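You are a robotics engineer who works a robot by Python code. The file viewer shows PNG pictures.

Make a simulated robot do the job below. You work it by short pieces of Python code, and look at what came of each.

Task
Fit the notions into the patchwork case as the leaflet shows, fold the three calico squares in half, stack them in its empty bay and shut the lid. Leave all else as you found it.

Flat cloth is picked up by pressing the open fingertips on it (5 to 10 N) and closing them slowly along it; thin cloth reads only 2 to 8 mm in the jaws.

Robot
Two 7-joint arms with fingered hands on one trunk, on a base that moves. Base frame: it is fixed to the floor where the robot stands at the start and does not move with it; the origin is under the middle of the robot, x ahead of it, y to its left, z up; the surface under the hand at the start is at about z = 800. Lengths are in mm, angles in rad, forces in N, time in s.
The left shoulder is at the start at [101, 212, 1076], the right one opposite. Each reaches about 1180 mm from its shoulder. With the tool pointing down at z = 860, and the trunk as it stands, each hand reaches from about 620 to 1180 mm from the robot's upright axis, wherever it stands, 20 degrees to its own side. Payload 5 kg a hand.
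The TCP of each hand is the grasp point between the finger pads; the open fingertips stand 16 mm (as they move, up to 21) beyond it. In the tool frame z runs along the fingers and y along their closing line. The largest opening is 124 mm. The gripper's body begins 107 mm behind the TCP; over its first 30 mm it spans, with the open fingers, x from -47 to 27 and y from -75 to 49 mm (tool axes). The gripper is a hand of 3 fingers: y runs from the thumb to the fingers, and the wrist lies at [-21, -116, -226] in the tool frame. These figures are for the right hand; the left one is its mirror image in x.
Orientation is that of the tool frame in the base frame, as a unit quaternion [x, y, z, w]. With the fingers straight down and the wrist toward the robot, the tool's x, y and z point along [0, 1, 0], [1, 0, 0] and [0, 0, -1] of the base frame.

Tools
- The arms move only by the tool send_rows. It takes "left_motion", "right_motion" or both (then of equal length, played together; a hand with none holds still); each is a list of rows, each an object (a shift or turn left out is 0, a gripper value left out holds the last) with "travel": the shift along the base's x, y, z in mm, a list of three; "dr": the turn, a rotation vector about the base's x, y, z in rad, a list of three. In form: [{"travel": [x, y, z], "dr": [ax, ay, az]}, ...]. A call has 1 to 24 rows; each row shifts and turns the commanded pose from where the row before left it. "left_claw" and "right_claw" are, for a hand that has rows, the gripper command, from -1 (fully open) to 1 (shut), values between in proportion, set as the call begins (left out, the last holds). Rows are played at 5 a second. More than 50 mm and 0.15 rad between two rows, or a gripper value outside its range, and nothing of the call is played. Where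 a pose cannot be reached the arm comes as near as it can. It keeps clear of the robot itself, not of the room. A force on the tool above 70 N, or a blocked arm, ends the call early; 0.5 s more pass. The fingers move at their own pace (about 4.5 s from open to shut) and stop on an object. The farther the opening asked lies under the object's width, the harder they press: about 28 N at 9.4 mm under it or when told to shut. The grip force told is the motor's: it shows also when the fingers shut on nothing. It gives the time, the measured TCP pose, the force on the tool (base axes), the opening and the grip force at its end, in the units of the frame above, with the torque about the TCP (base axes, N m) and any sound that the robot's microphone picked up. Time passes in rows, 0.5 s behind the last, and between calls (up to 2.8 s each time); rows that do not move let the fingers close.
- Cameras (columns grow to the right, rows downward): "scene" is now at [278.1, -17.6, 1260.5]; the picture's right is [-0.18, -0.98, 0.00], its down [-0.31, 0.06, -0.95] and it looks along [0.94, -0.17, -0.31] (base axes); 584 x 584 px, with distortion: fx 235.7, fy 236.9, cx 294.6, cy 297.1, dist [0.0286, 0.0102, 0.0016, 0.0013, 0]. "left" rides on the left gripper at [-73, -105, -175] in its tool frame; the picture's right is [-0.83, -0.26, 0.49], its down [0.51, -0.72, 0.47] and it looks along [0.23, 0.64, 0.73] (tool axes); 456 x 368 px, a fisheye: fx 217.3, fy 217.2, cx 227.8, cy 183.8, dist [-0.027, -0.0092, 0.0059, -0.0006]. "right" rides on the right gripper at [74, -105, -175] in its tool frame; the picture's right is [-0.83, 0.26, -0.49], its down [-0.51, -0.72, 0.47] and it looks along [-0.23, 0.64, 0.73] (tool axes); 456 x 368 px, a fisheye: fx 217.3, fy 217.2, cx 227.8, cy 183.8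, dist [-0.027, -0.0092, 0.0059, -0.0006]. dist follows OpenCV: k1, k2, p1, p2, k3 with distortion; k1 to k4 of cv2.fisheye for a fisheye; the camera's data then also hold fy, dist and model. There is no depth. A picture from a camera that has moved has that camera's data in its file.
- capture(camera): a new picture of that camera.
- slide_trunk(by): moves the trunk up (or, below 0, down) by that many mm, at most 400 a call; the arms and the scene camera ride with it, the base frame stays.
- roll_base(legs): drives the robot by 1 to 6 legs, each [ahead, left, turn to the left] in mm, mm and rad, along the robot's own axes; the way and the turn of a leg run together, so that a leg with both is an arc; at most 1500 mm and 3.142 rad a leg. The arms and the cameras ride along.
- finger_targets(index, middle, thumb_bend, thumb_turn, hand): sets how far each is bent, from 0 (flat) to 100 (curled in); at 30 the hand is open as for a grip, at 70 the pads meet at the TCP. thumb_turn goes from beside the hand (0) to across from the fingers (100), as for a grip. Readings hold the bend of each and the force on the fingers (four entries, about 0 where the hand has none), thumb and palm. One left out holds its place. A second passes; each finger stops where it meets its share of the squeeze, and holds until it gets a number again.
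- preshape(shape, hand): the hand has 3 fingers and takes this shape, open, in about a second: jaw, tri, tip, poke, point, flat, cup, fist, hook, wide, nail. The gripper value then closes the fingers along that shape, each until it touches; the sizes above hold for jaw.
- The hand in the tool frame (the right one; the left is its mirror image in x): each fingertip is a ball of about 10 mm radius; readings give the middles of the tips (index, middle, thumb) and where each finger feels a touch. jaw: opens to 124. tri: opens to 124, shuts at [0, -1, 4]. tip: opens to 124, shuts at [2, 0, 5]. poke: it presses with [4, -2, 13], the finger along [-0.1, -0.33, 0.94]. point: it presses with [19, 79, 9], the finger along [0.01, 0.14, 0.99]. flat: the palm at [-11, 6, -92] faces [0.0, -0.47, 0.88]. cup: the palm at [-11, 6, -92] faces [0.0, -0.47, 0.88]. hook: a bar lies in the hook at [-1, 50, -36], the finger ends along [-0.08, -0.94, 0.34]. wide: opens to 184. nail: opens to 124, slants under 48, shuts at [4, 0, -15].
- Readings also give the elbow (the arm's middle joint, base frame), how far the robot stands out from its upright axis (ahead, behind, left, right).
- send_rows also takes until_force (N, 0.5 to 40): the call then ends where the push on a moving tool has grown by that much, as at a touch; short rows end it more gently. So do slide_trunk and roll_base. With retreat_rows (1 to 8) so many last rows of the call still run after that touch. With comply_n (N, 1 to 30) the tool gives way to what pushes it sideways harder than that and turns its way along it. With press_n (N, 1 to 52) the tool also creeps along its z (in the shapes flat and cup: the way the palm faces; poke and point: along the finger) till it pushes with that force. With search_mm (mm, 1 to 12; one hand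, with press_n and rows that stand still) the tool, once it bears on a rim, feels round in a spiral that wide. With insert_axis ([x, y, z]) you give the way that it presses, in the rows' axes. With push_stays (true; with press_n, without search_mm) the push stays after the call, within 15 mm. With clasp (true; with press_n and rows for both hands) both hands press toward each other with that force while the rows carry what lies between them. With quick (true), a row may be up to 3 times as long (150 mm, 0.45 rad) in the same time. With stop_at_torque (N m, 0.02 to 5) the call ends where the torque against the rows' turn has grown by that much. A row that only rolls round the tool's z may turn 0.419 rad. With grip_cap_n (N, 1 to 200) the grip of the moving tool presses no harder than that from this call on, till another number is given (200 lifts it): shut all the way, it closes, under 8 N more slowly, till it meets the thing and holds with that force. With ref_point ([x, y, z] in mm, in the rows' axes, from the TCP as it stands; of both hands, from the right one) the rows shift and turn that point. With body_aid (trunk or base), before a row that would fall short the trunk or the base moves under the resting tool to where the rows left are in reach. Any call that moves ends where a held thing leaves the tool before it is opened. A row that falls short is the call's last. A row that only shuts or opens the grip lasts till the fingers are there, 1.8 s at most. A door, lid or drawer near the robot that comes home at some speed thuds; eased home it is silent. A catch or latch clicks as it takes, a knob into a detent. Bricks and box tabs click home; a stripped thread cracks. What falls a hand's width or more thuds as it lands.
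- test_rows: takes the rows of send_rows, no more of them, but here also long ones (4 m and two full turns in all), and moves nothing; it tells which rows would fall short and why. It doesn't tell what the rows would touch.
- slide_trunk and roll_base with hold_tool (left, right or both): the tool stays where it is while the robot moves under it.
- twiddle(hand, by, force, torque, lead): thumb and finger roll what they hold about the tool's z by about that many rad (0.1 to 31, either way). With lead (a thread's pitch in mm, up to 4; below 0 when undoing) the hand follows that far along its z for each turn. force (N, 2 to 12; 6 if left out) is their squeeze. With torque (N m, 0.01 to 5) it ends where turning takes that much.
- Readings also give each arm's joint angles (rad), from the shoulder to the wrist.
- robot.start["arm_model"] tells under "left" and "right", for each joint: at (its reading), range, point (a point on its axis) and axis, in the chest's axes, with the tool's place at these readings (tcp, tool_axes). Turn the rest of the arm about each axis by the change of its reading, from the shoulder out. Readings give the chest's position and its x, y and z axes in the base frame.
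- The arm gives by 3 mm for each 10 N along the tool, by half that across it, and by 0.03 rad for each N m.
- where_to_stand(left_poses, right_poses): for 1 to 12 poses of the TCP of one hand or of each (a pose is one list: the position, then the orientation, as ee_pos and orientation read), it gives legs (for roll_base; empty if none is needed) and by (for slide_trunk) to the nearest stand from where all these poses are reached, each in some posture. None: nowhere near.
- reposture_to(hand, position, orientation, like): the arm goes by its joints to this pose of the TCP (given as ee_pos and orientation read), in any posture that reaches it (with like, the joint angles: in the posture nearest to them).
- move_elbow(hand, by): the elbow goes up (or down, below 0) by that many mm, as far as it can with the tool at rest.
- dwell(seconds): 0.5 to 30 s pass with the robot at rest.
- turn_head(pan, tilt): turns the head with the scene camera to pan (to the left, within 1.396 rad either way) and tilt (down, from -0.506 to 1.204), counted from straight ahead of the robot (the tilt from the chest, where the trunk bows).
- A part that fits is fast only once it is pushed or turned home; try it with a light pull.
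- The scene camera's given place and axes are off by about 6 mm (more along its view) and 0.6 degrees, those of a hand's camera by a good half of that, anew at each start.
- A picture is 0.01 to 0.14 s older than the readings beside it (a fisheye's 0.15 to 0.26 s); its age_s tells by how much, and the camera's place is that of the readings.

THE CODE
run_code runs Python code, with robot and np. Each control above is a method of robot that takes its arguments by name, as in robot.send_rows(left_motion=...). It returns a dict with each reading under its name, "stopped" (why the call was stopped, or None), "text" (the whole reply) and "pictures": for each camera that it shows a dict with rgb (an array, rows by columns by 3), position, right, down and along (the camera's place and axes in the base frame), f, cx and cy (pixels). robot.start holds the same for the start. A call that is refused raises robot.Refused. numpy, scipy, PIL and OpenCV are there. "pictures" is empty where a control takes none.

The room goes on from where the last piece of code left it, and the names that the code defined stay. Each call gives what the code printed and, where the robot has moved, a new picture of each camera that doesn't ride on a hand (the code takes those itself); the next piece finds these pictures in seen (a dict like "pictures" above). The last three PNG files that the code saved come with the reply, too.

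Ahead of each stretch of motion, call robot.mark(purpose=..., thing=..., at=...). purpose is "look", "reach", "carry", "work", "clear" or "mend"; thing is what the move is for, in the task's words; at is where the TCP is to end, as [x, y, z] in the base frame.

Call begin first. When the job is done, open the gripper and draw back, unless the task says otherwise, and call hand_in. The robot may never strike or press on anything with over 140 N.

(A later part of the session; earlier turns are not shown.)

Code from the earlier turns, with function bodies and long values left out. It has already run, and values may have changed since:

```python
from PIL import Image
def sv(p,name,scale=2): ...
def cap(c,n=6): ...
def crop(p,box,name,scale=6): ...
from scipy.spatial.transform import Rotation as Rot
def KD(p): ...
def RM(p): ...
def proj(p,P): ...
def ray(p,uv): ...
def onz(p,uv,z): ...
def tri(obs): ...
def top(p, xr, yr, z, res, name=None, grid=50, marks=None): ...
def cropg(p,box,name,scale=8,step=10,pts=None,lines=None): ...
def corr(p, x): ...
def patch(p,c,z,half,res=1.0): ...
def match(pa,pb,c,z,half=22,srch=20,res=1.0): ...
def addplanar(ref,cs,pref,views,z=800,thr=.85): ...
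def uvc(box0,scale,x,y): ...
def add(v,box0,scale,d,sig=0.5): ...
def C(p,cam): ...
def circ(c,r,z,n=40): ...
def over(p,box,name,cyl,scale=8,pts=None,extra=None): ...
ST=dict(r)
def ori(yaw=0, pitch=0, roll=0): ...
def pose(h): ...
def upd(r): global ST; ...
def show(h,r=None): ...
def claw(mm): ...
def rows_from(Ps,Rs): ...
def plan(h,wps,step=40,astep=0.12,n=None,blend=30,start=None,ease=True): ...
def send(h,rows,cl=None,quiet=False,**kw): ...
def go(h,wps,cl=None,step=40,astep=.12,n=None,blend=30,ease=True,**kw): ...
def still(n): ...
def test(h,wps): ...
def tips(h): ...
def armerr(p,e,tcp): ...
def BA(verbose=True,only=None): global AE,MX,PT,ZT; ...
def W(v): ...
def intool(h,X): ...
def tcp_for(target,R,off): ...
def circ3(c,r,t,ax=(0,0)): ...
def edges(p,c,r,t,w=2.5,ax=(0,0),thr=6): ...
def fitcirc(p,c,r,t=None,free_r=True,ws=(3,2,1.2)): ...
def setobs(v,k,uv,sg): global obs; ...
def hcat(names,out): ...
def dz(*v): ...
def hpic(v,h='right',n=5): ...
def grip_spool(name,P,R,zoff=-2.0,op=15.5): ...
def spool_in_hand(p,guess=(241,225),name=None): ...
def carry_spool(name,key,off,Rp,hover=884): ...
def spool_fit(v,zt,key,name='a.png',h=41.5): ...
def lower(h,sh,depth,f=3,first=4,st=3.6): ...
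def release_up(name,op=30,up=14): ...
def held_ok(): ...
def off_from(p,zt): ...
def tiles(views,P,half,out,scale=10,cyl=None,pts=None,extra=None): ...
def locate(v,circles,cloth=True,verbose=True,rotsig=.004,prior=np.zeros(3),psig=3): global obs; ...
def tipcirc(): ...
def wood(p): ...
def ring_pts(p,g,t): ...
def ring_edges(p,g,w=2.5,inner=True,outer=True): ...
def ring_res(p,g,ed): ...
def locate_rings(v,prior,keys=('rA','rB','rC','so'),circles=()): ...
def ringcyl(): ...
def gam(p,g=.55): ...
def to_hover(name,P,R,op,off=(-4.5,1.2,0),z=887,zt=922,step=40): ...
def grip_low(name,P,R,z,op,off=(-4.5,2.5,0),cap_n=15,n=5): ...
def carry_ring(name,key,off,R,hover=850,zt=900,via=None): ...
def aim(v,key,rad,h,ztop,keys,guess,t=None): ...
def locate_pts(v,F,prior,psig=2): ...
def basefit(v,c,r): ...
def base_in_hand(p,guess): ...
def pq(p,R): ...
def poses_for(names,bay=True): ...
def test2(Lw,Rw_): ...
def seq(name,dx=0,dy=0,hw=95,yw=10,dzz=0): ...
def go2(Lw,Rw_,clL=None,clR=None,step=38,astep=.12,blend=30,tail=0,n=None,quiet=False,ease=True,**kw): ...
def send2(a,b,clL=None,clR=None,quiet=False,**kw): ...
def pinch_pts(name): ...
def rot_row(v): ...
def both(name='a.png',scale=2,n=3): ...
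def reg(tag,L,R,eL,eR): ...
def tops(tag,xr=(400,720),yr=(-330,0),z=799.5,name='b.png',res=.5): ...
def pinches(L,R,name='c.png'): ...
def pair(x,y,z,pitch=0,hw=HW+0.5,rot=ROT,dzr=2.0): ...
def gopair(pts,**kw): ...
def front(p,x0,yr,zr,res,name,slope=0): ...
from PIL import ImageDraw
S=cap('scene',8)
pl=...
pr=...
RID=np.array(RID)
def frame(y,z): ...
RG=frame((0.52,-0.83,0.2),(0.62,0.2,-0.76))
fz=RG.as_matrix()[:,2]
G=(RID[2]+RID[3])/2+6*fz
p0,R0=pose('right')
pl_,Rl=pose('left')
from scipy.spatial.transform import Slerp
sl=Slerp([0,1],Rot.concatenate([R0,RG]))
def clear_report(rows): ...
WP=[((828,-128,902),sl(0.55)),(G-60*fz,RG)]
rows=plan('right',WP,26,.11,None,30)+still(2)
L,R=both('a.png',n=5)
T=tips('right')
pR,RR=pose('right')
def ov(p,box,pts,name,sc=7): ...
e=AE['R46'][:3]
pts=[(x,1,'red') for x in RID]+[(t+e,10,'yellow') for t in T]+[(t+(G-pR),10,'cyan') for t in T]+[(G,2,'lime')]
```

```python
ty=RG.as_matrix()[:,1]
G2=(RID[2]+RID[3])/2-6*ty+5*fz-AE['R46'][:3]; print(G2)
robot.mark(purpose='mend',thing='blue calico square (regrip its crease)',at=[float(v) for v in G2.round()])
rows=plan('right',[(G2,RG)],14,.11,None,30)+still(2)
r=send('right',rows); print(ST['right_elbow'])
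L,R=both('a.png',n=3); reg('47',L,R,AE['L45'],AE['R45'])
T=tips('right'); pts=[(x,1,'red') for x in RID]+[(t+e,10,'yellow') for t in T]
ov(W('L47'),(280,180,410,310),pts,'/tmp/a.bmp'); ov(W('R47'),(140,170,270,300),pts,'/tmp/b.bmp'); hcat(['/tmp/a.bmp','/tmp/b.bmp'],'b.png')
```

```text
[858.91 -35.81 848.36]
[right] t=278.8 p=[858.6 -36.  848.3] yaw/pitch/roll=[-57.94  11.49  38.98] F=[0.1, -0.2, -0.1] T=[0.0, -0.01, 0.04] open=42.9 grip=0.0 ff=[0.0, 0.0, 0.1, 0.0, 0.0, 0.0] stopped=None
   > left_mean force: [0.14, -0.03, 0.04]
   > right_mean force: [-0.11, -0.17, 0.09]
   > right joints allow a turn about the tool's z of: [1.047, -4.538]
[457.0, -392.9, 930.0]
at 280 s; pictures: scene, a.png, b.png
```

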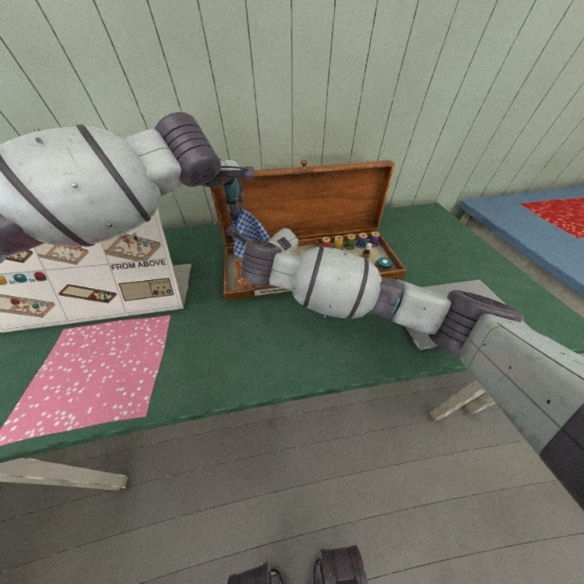

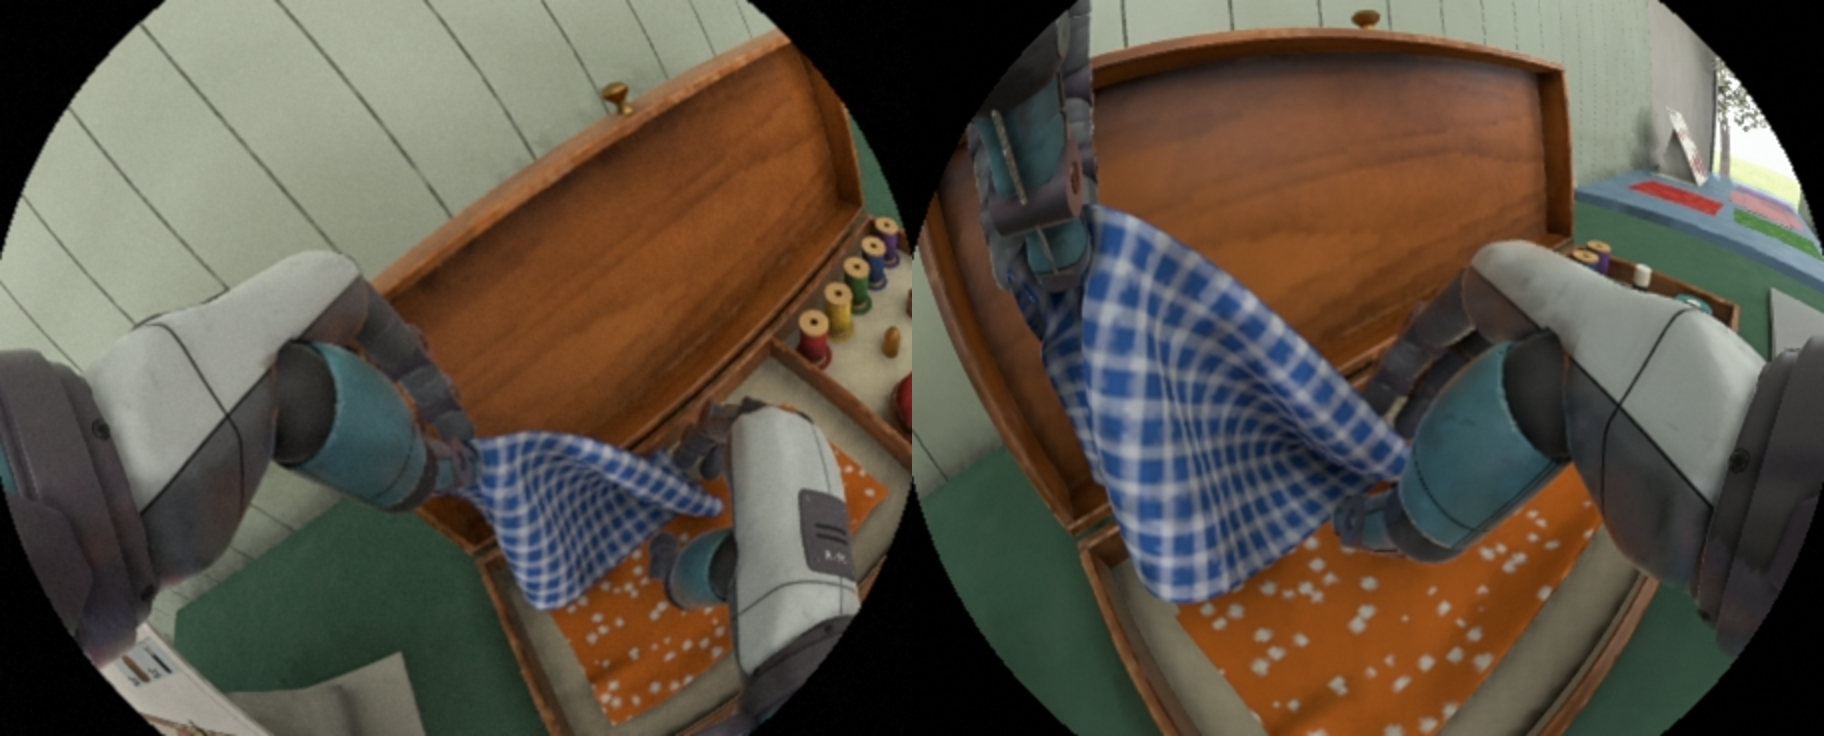

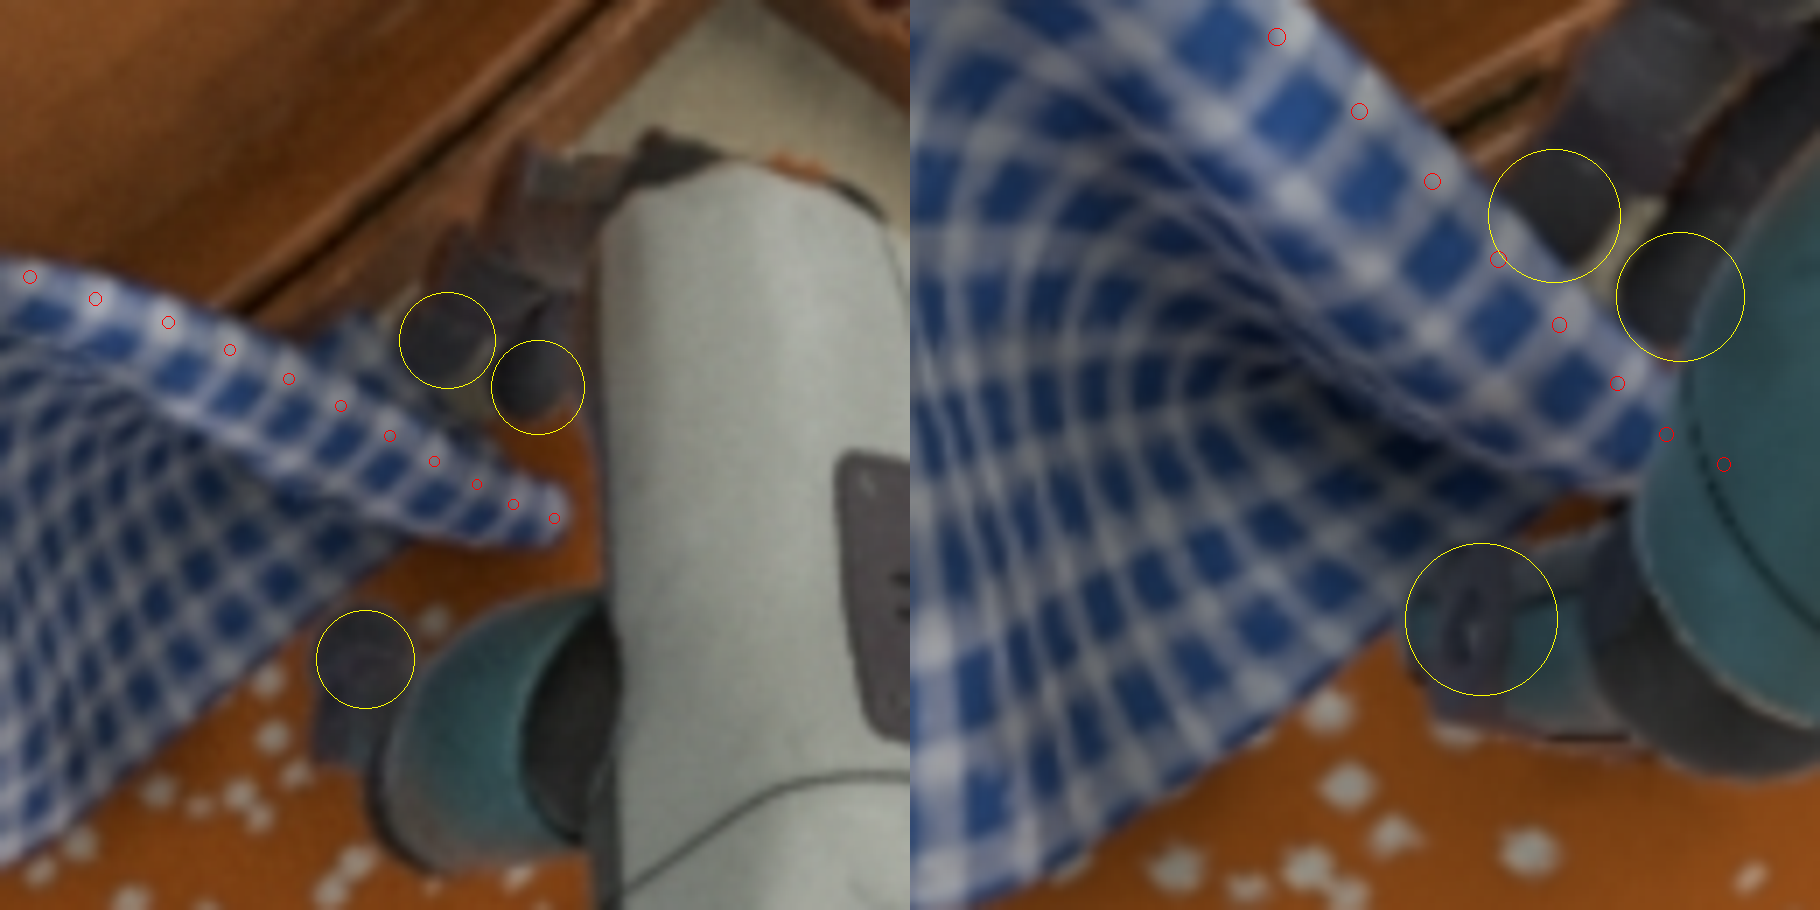

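```python
r=send('right',still(9),cl=1,grip_cap_n=18); print(ST['right_bend'],ST['right_fingertips'])
L,R=both('a.png',n=3); reg('48',L,R,AE['L45'],AE['R45'])
cropg(L,(280,180,410,310),'/tmp/a.bmp',7); cropg(R,(140,170,270,300),'/tmp/b.bmp',7); hcat(['/tmp/a.bmp','/tmp/b.bmp'],'b.png')
```

```text
[right] t=287.1 p=[858.8 -35.8 848.5] yaw/pitch/roll=[-57.94  11.49  38.98] F=[-0.2, -0.3, 0.1] T=[0.01, -0.01, 0.07] open=0.0 grip=18.5 ff=[0.0, 0.0, 0.0, 0.0, 0.0, 0.1] stopped=None
   > left_mean force: [0.19, -0.02, 0.01]
   > right_mean force: [-0.17, -0.32, 0.1]
   > right joints allow a turn about the tool's z of: [1.047, -4.538]
[70.0, 71.0, 70.0, 100.0] [[10.7, 3.1, 4.5], [-15.9, 1.2, 4.8], [0.6, -12.4, 4.3]]
at 287 s; pictures: scene, a.png, b.png
```

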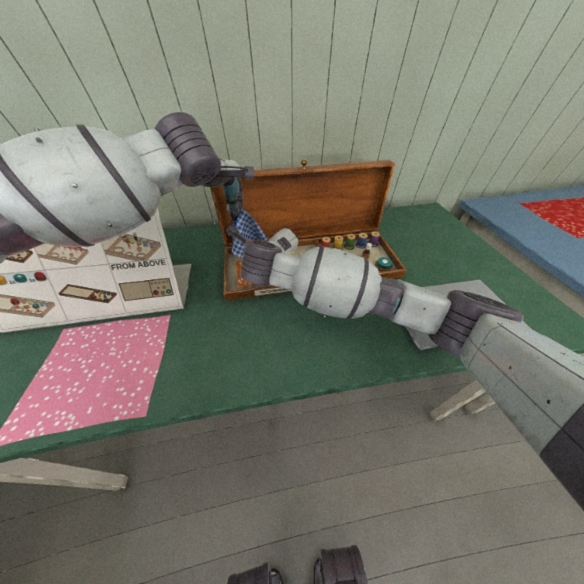

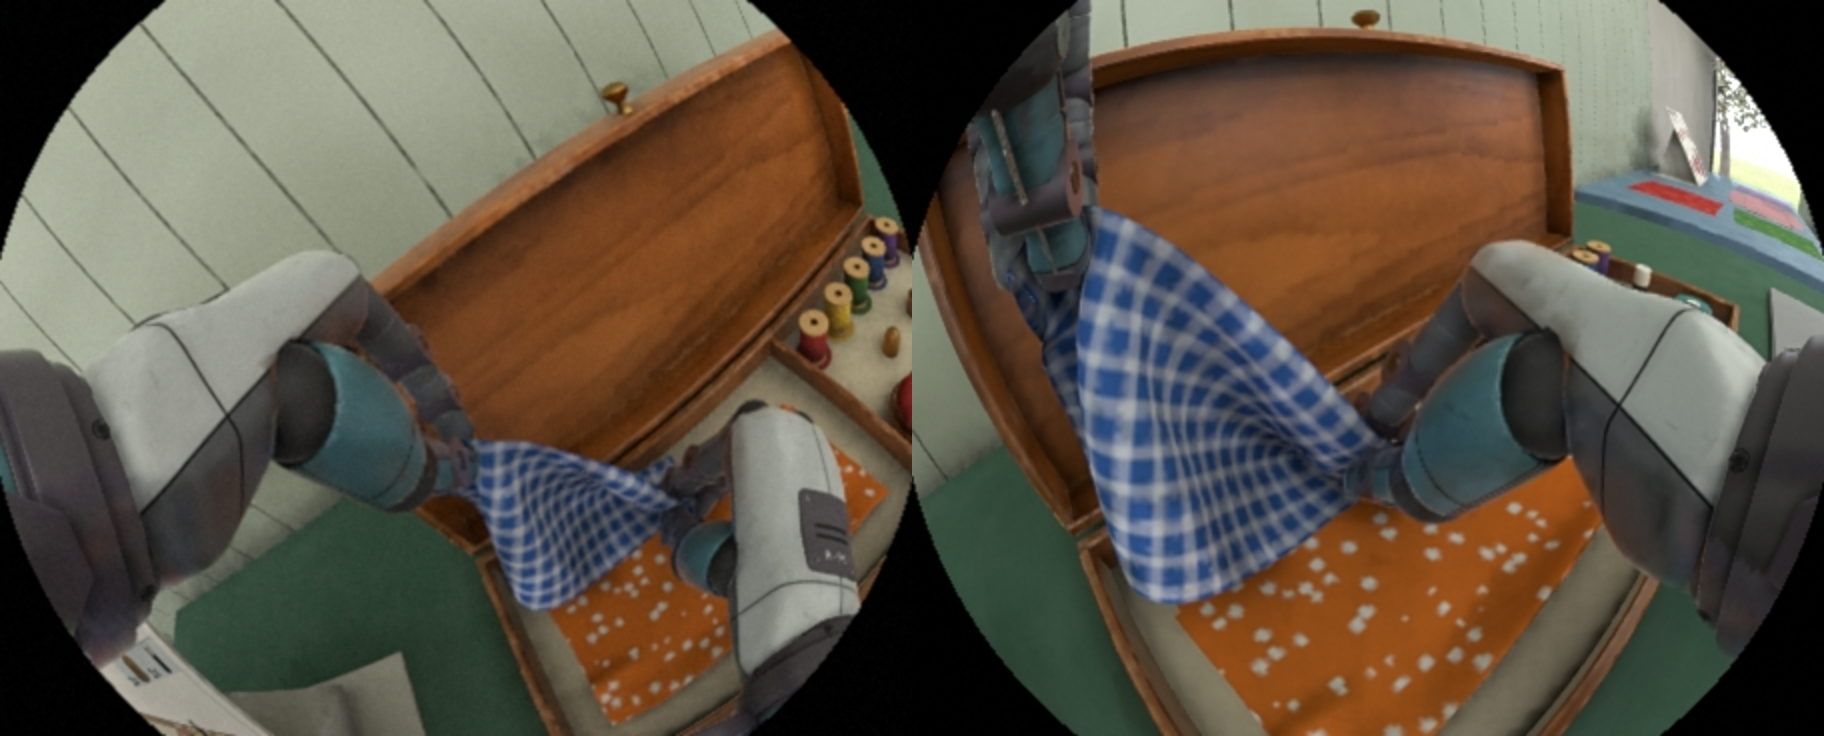

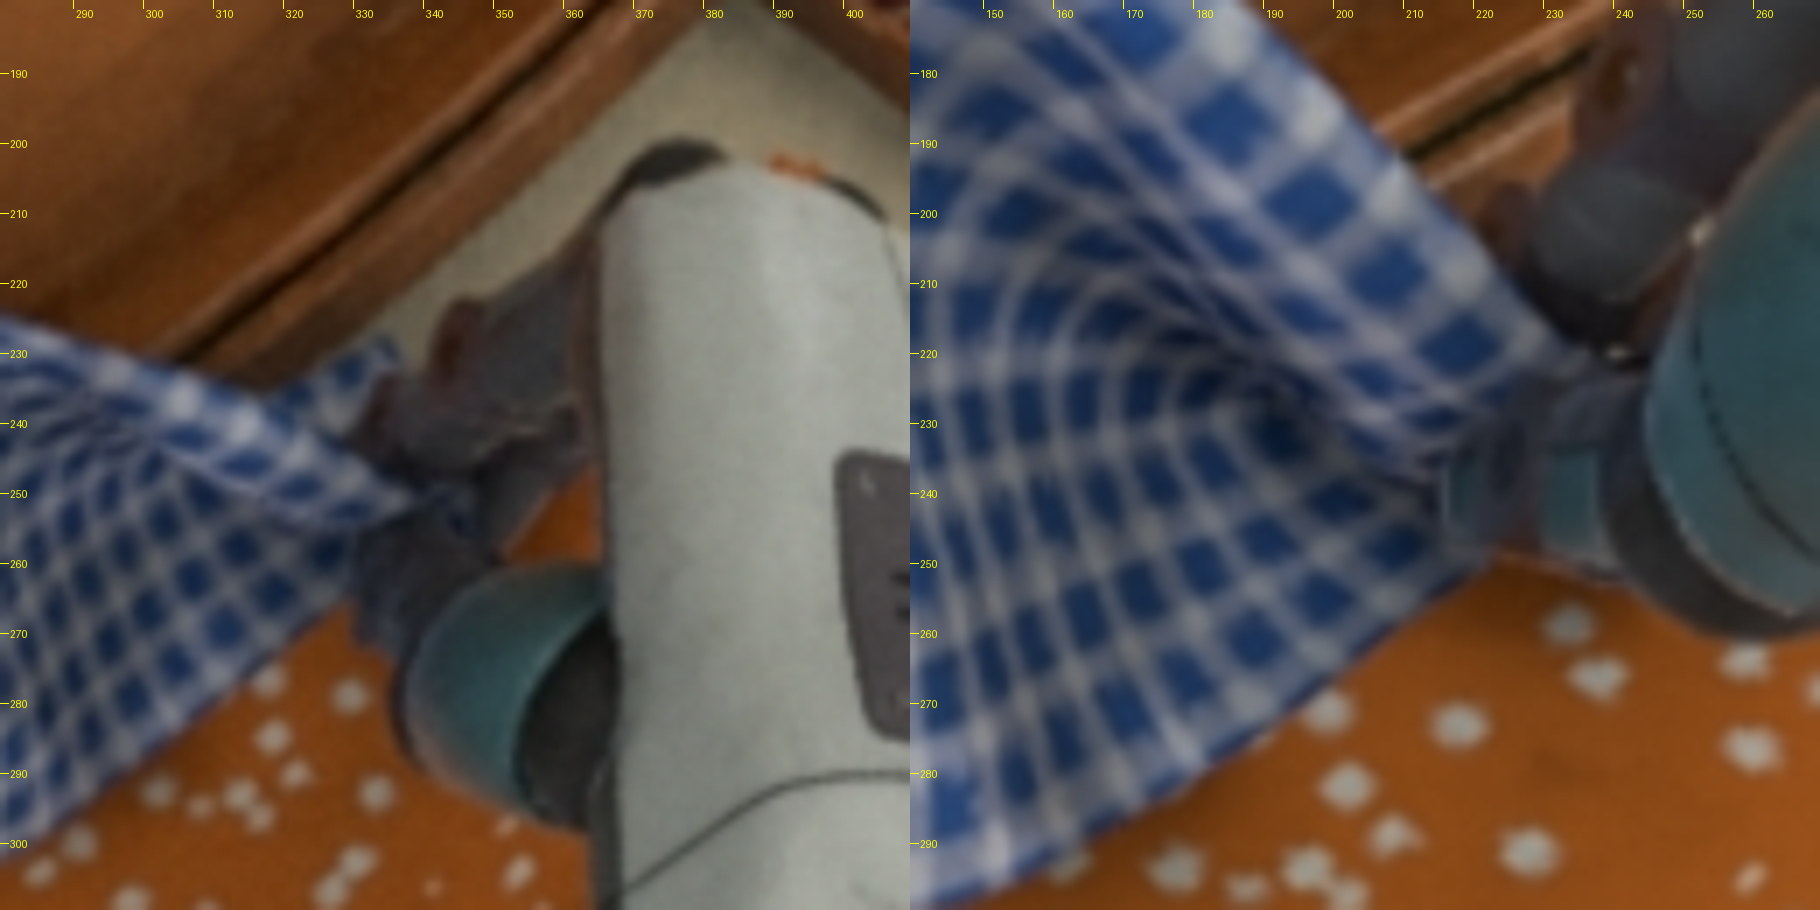

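```python
RF=ori(13,14)
sl2=Slerp([0,1],Rot.concatenate([pose('right')[1],RF]))
WP=[((864,-68,876),sl2(0.5)),((880,-104,926),sl2(0.9)),((889,-118,970),RF)]
rows=plan('right',WP,14,.085,None,30); print(len(rows)); clear_report(rows)
t=robot.test_rows(right_motion=rows[:24]); print(t['text'])
```

```text
19
0 [859. -38. 850.] [ 739.   52. 1007.] 79.0 (np.int64(0), np.int64(4))
1 [860. -41. 853.] [ 736.   47. 1009.] 82.0 (np.int64(0), np.int64(3))
2 [860. -46. 857.] [ 733.   41. 1010.] 85.0 (np.int64(0), np.int64(3))
3 [861. -50. 860.] [ 730.   34. 1012.] 88.0 (np.int64(0), np.int64(3))
4 [862. -54. 864.] [ 728.   28. 1014.] 91.0 (np.int64(0), np.int64(3))
5 [862. -58. 868.] [ 725.   21. 1016.] 95.0 (np.int64(0), np.int64(3))
6 [863. -62. 872.] [ 723.   13. 1019.] 99.0 (np.int64(0), np.int64(3))
7 [865. -67. 876.] [ 721.    5. 1023.] 103.0 (np.int64(0), np.int64(0))
8 [866. -72. 882.] [ 720.   -3. 1028.] 99.0 (np.int64(0), np.int64(0))
9 [868. -78. 889.] [ 720.  -12. 1034.] 94.0 (np.int64(0), np.int64(0))
10 [871. -83. 897.] [ 720.  -22. 1041.] 89.0 (np.int64(0), np.int64(0))
11 [873. -89. 905.] [ 721.  -32. 1049.] 85.0 (np.int64(0), np.int64(0))
12 [876. -95. 914.] [ 722.  -42. 1057.] 83.0 (np.int64(0), np.int64(0))
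13 [ 879. -100.  923.] [ 723.  -52. 1066.] 82.0 (np.int64(0), np.int64(0))
14 [ 881. -105.  933.] [ 725.  -60. 1077.] 81.0 (np.int64(0), np.int64(0))
15 [ 884. -110.  944.] [ 727.  -66. 1088.] 80.0 (np.int64(0), np.int64(0))
16 [ 886. -114.  957.] [ 729.  -72. 1101.] 80.0 (np.int64(0), np.int64(0))
17 [ 888. -117.  966.] [ 731.  -77. 1111.] 82.0 (np.int64(0), np.int64(0))
18 [ 889. -118.  970.] [ 732.  -78. 1114.] 83.0 (np.int64(0), np.int64(0))
every row is in reach
right fingertips at the last pose, as now bent (base frame): [[891.0, -107.0, 966.0], [896.0, -133.0, 966.0], [879.0, -121.0, 963.0]]
at 287 s; pictures: scene
```

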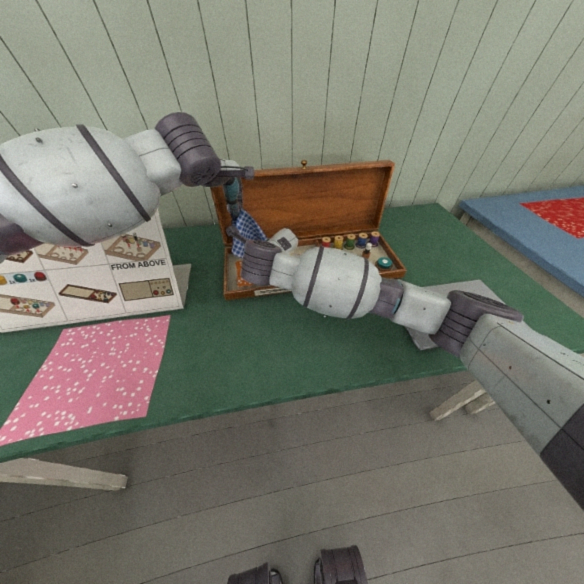

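```python
robot.mark(purpose='mend',thing='blue calico square (raise its right end again)',at=[889,-118,970])
r=send('right',rows+still(2)); print(ST['right_elbow'],ST['right_bend'],ST['right_fingertips']); show('left')
L,R=both('a.png',n=4); reg('49',L,R,AE['L45'],AE['R45'])
tops('49',(700,950),(-210,140),812,'b.png',res=.45)
S=cap('scene',4); front(C(S,'s'),890,(-200,130),(790,1000),.35,'c.png',-0.0)
```

```text
[right] t=291.4 p=[ 889.7 -118.2  970.5] yaw/pitch/roll=[12.94 14.46 -0.09] F=[-0.1, -0.2, -0.1] T=[0.02, -0.03, 0.01] open=0.0 grip=18.0 ff=[0.0, 0.1, 0.1, 0.0, 0.0, 0.0] stopped=None
   > left_mean force: [0.25, -0.19, 0.06]
   > right_mean force: [-0.16, -0.28, 0.0]
   > right joints allow a turn about the tool's z of: [2.269, -3.491]
[450.1, -517.0, 1116.0] [70.0, 71.0, 70.0, 100.0] [[10.7, 3.1, 4.5], [-15.9, 1.2, 4.8], [-1.3, -10.9, 4.5]]
[left] t=291.4 p=[886.8  56.9 981.2] yaw/pitch/roll=[-8.01 14.01  0.  ] F=[0.2, -0.1, 0.0] T=[-0.01, 0.04, 0.01] open=0.0 grip=25.1 ff=[0.0, 0.0, 0.0, 0.1, 0.0, 0.1] stopped=None
at 296 s; pictures: scene, a.png, b.png, c.png
```

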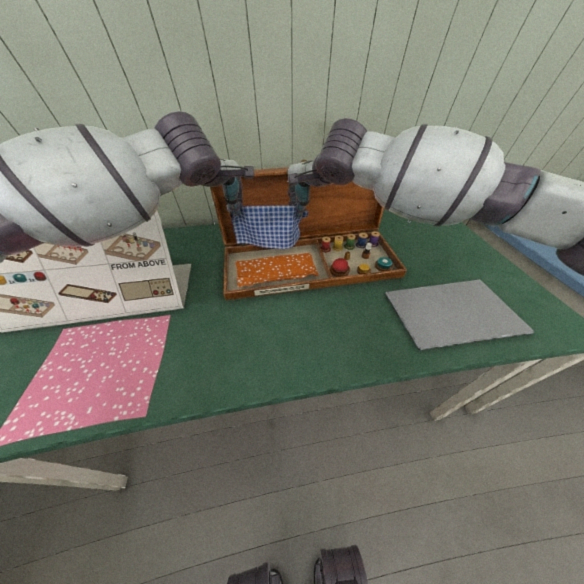

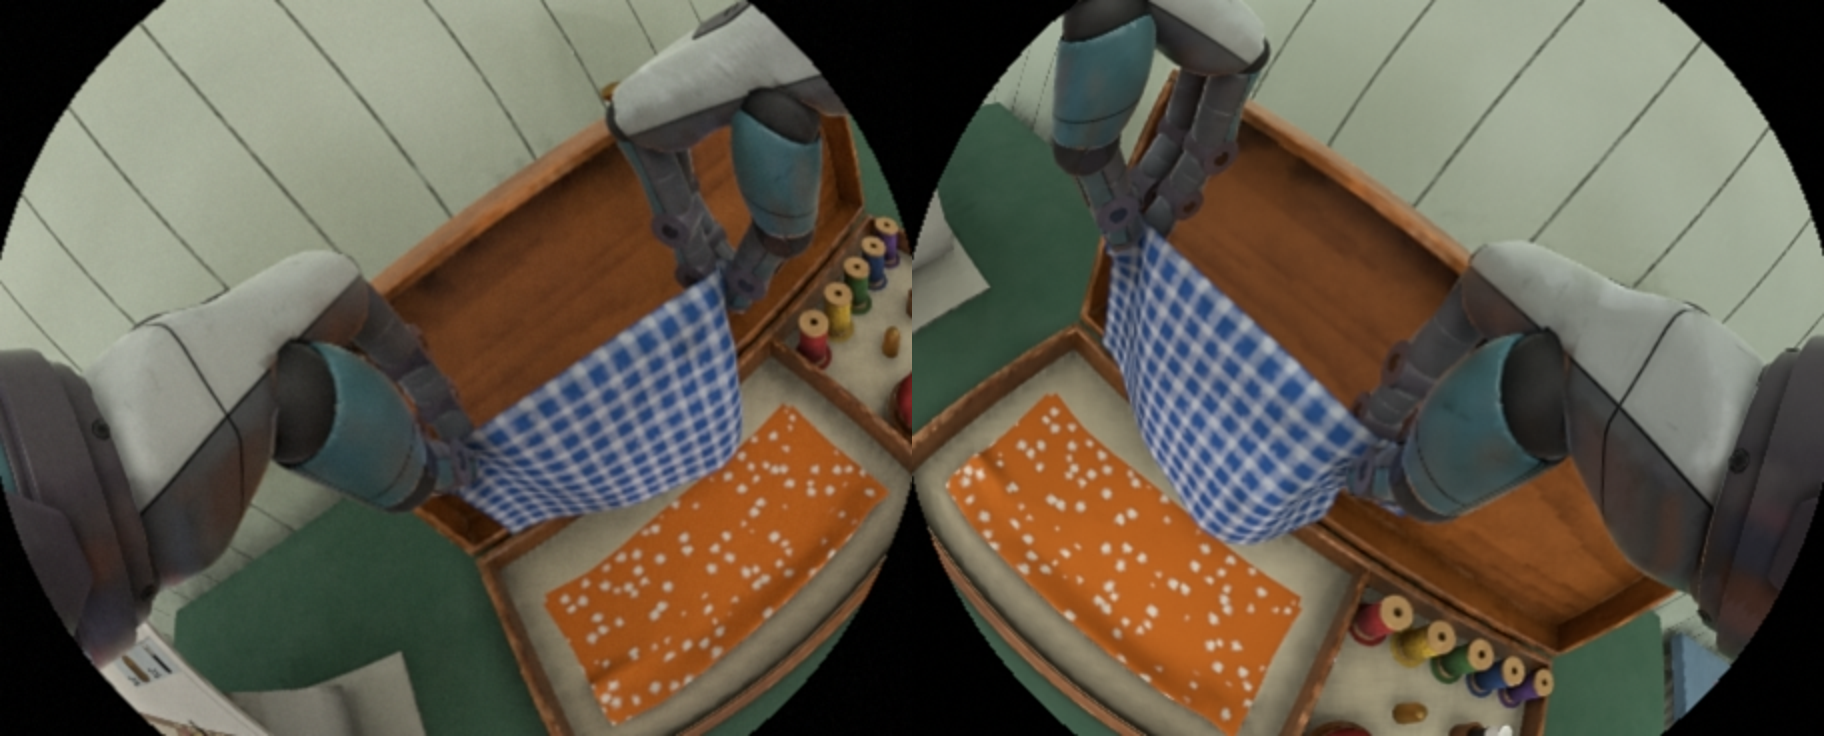

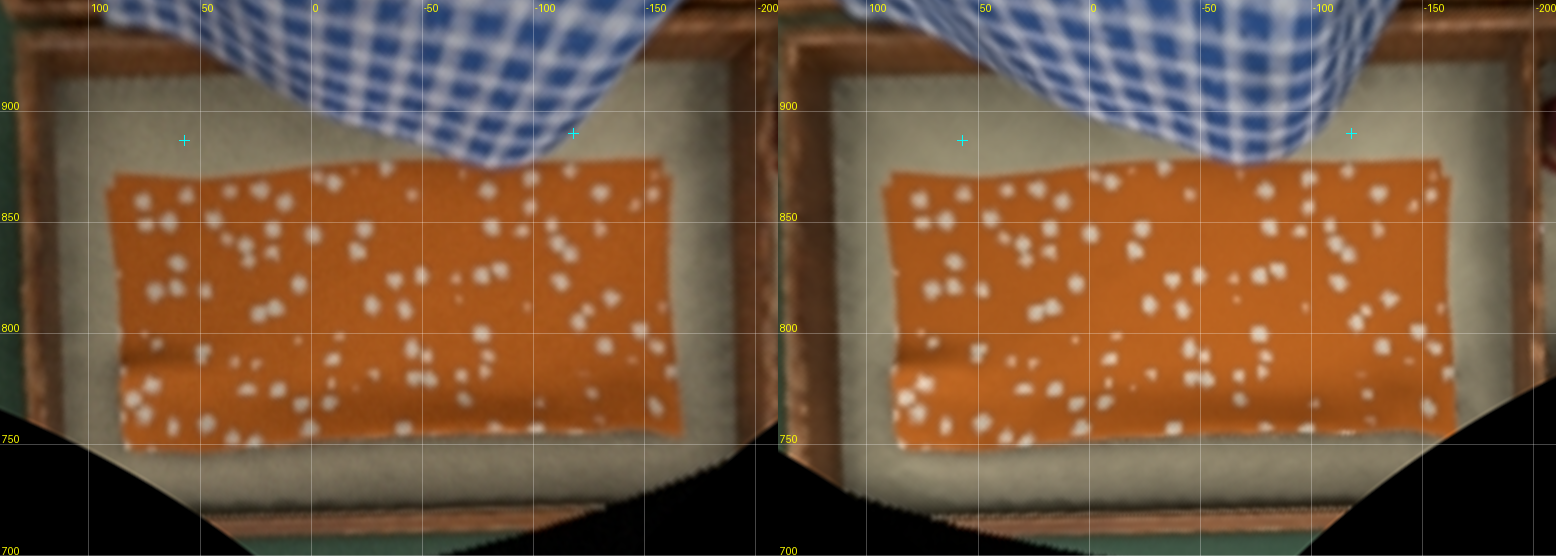

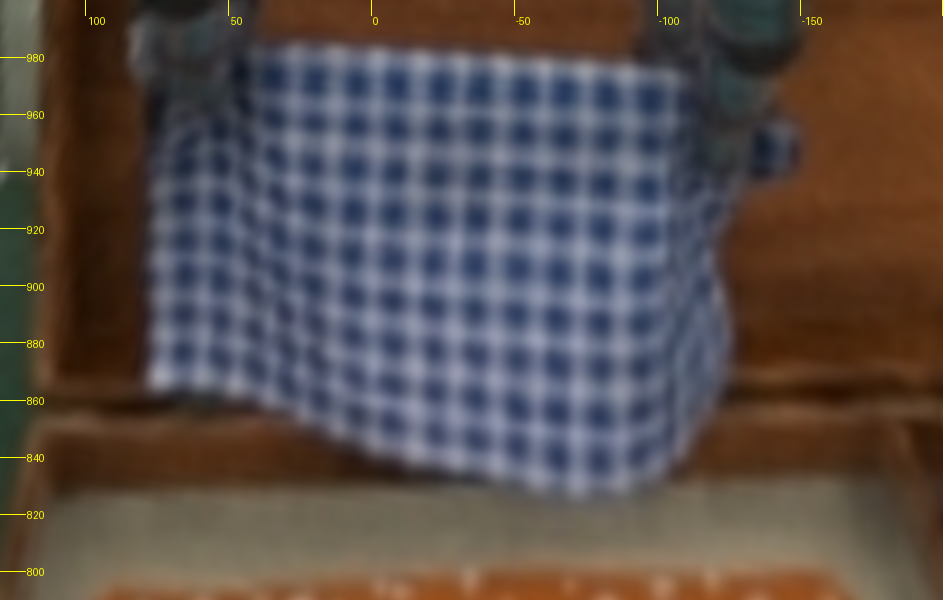

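```python
L,R=both('a.png',n=8); reg('49',L,R,AE['L45'],AE['R45'])
cropg(L,(220,125,390,280),'a.png',6); cropg(R,(85,105,260,280),'b.png',6)
print(tri([(W('L49'),(257.5,266.5)),(W('R49'),(96.5,173.5))]))
```

```text
(array([920.45,  82.22, 840.08]), [array([-0.2, -0.4]), array([-0.3,  0.2])])
at 302 s; pictures: a.png, b.png
```

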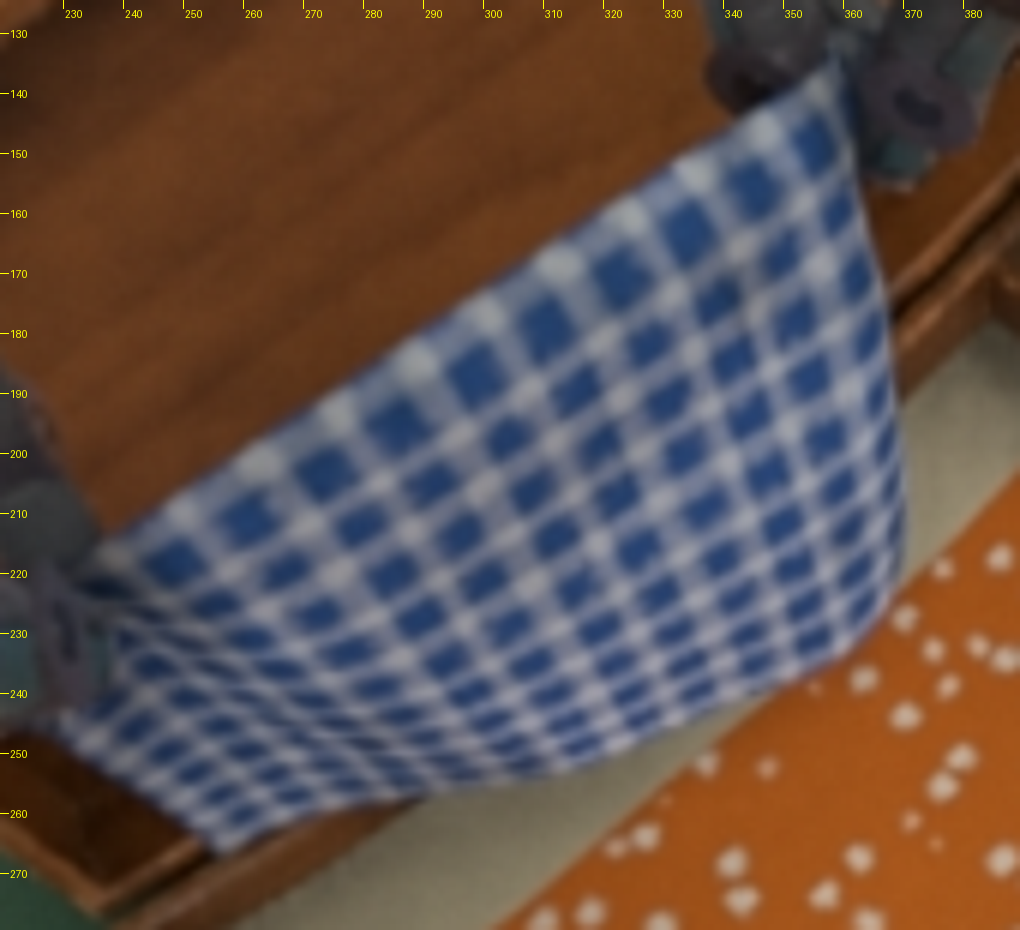

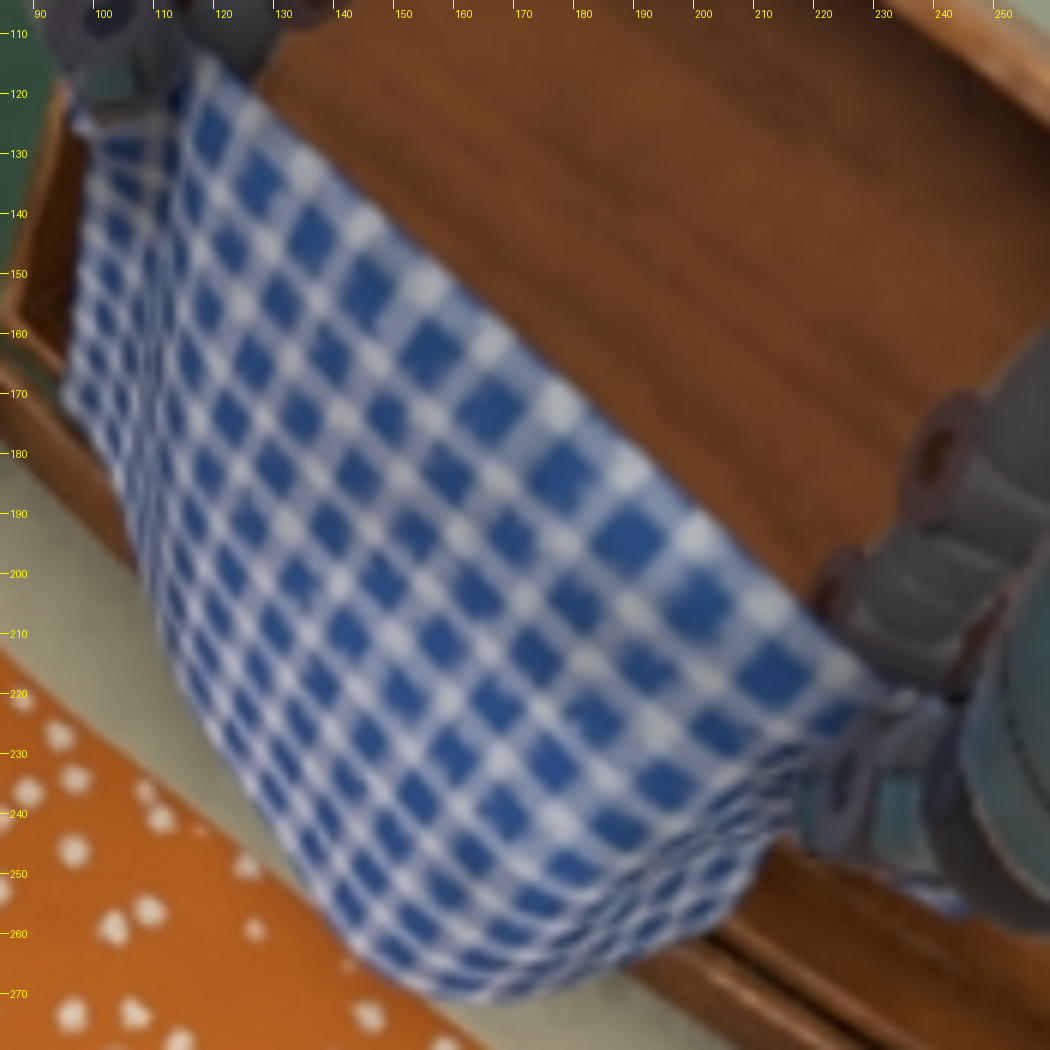

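```python
LL=[(877,958,13),(864,944,14),(839,924,15),(811,897,16),(786,870,16),(768,844,16)]
LR=[(880,947,13),(869,934,14),(847,916,15),(822,892,16),(800,868,16),(784,847,16)]
Lw=[((x,56.5,z),ori(-8,p)) for x,z,p in LL]; Rw=[((x,-119.5,z),ori(yw,p)) for (x,z,p),yw in zip(LR,(12,11,10,10,10,10))]
t=test2(Lw,Rw)
robot.mark(purpose='carry',thing='blue calico square (lay it on the orange one)',at=[768,56,844])
r=go2(Lw,Rw,step=12,blend=12,tail=2)
L,R=both('a.png',n=4); reg('50',L,R,AE['L45'],AE['R45'])
tops('50',(700,950),(-210,140),815,'c.png',res=.45)
```

```text
every row is in reach
[left] t=309.1 p=[768.2  56.2 844.2] yaw/pitch/roll=[-7.94 15.82 -0.04] F=[0.3, 0.2, -0.3] T=[-0.06, 0.0, -0.03] open=0.0 grip=25.0 ff=[0.0, 0.1, 0.0, 0.0, 0.0, 0.0] stopped=None
[right] t=309.1 p=[ 783.3 -119.4  846.7] yaw/pitch/roll=[10.18 15.73 -0.18] F=[0.0, -0.2, 0.1] T=[0.02, -0.01, 0.04] open=0.0 grip=18.4 ff=[0.1, 0.0, 0.0, 0.0, 0.0, 0.1] stopped=None
   > left_mean force: [0.28, 0.24, -0.16]
   > right_mean force: [-0.03, -0.21, 0.1]
   > left joints allow a turn about the tool's z of: [4.014, -1.745]
   > right joints allow a turn about the tool's z of: [1.92, -3.84]
elbows [433.0, 512.1, 1035.0] [398.0, -555.0, 1051.9]
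at 309 s; pictures: scene, a.png, c.png
```

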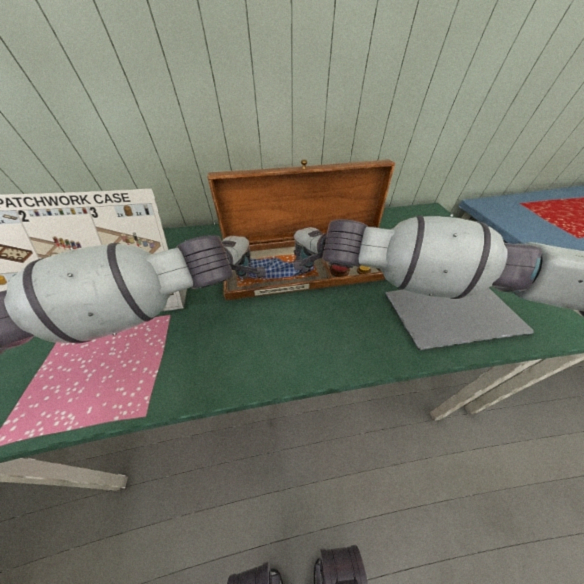

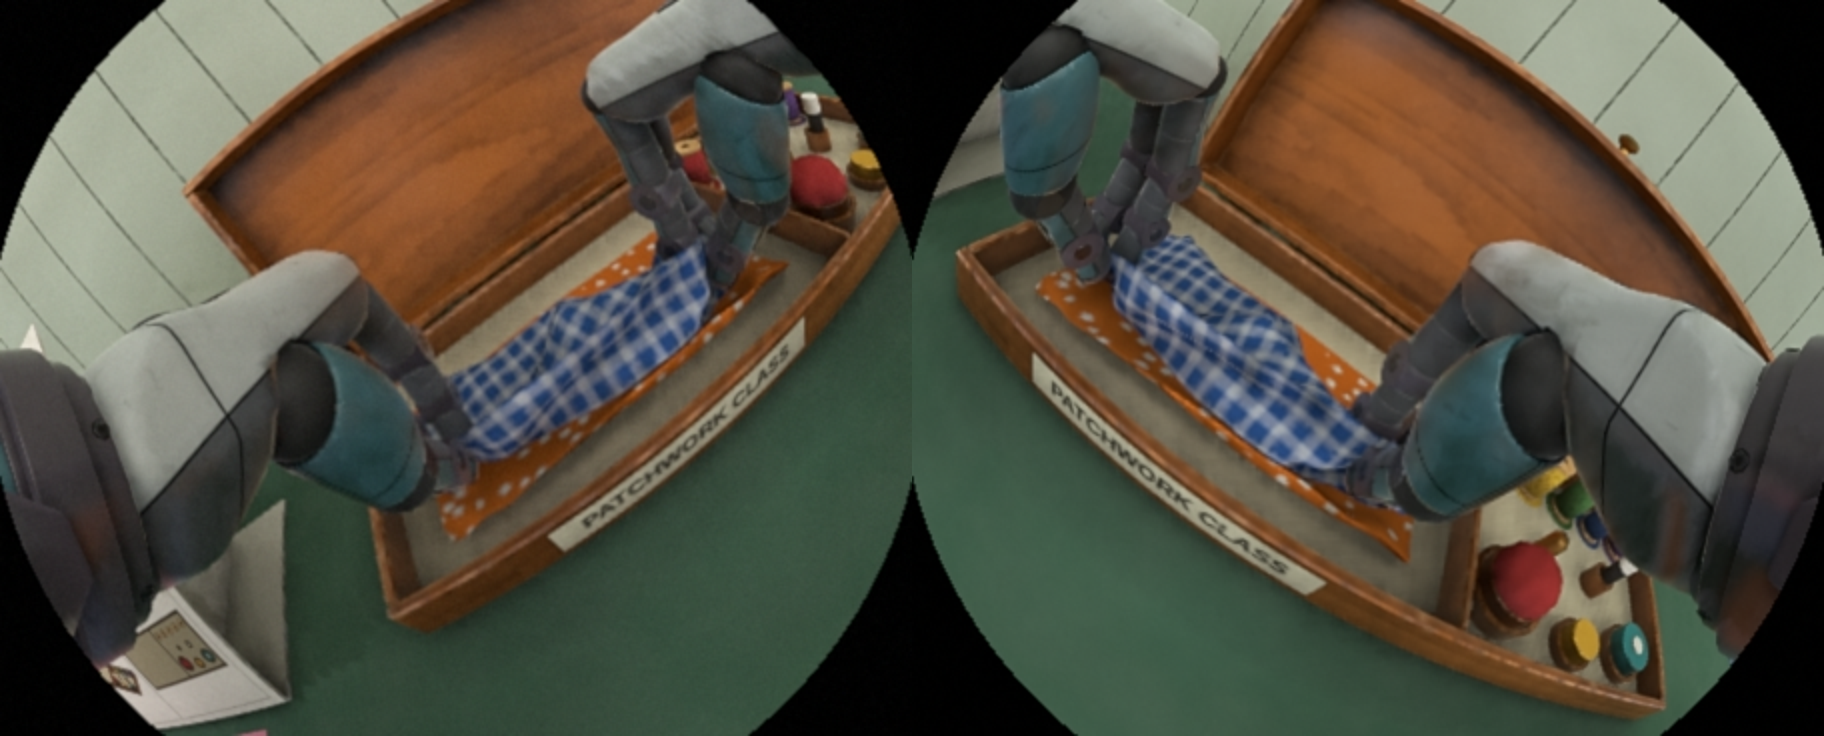

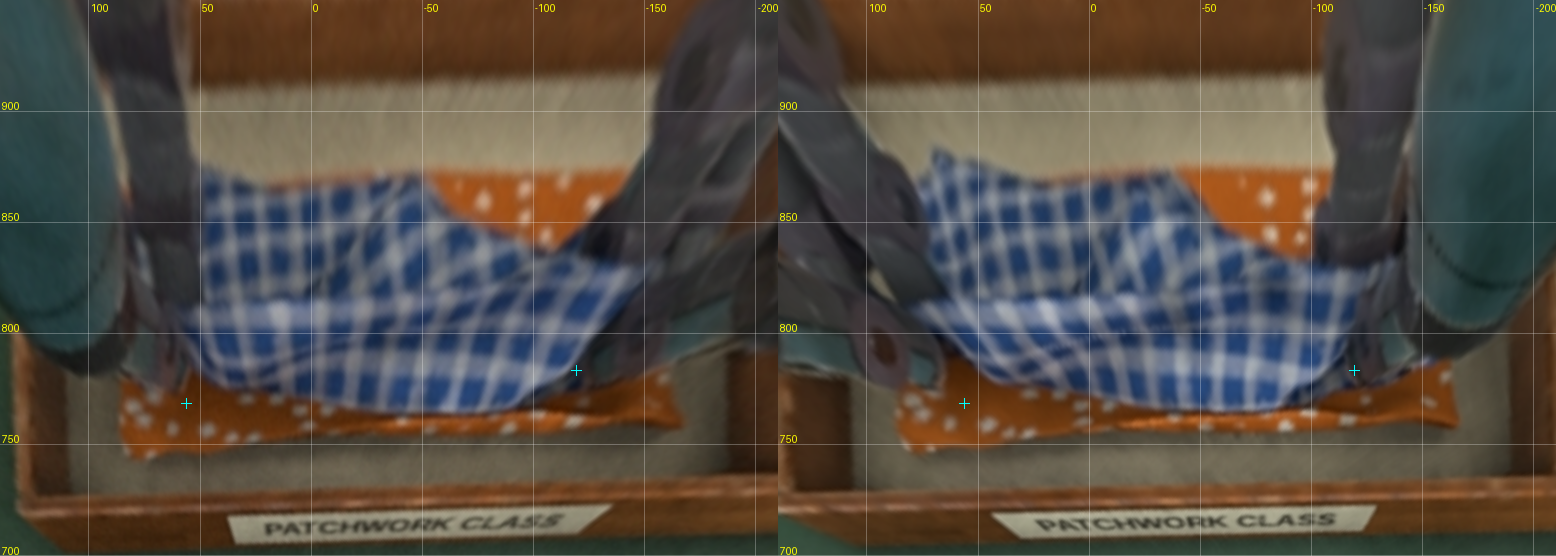

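```python
L,R=both('a.png',n=8); reg('50',L,R,AE['L45'],AE['R45'])
cropg(L,(210,100,400,275),'a.png',6); cropg(R,(55,105,260,290),'b.png',6)
S=cap('scene',6); cropg(S,(220,225,330,300),'c.png',9)
```

```text
at 309 s; pictures: a.png, b.png, c.png
```

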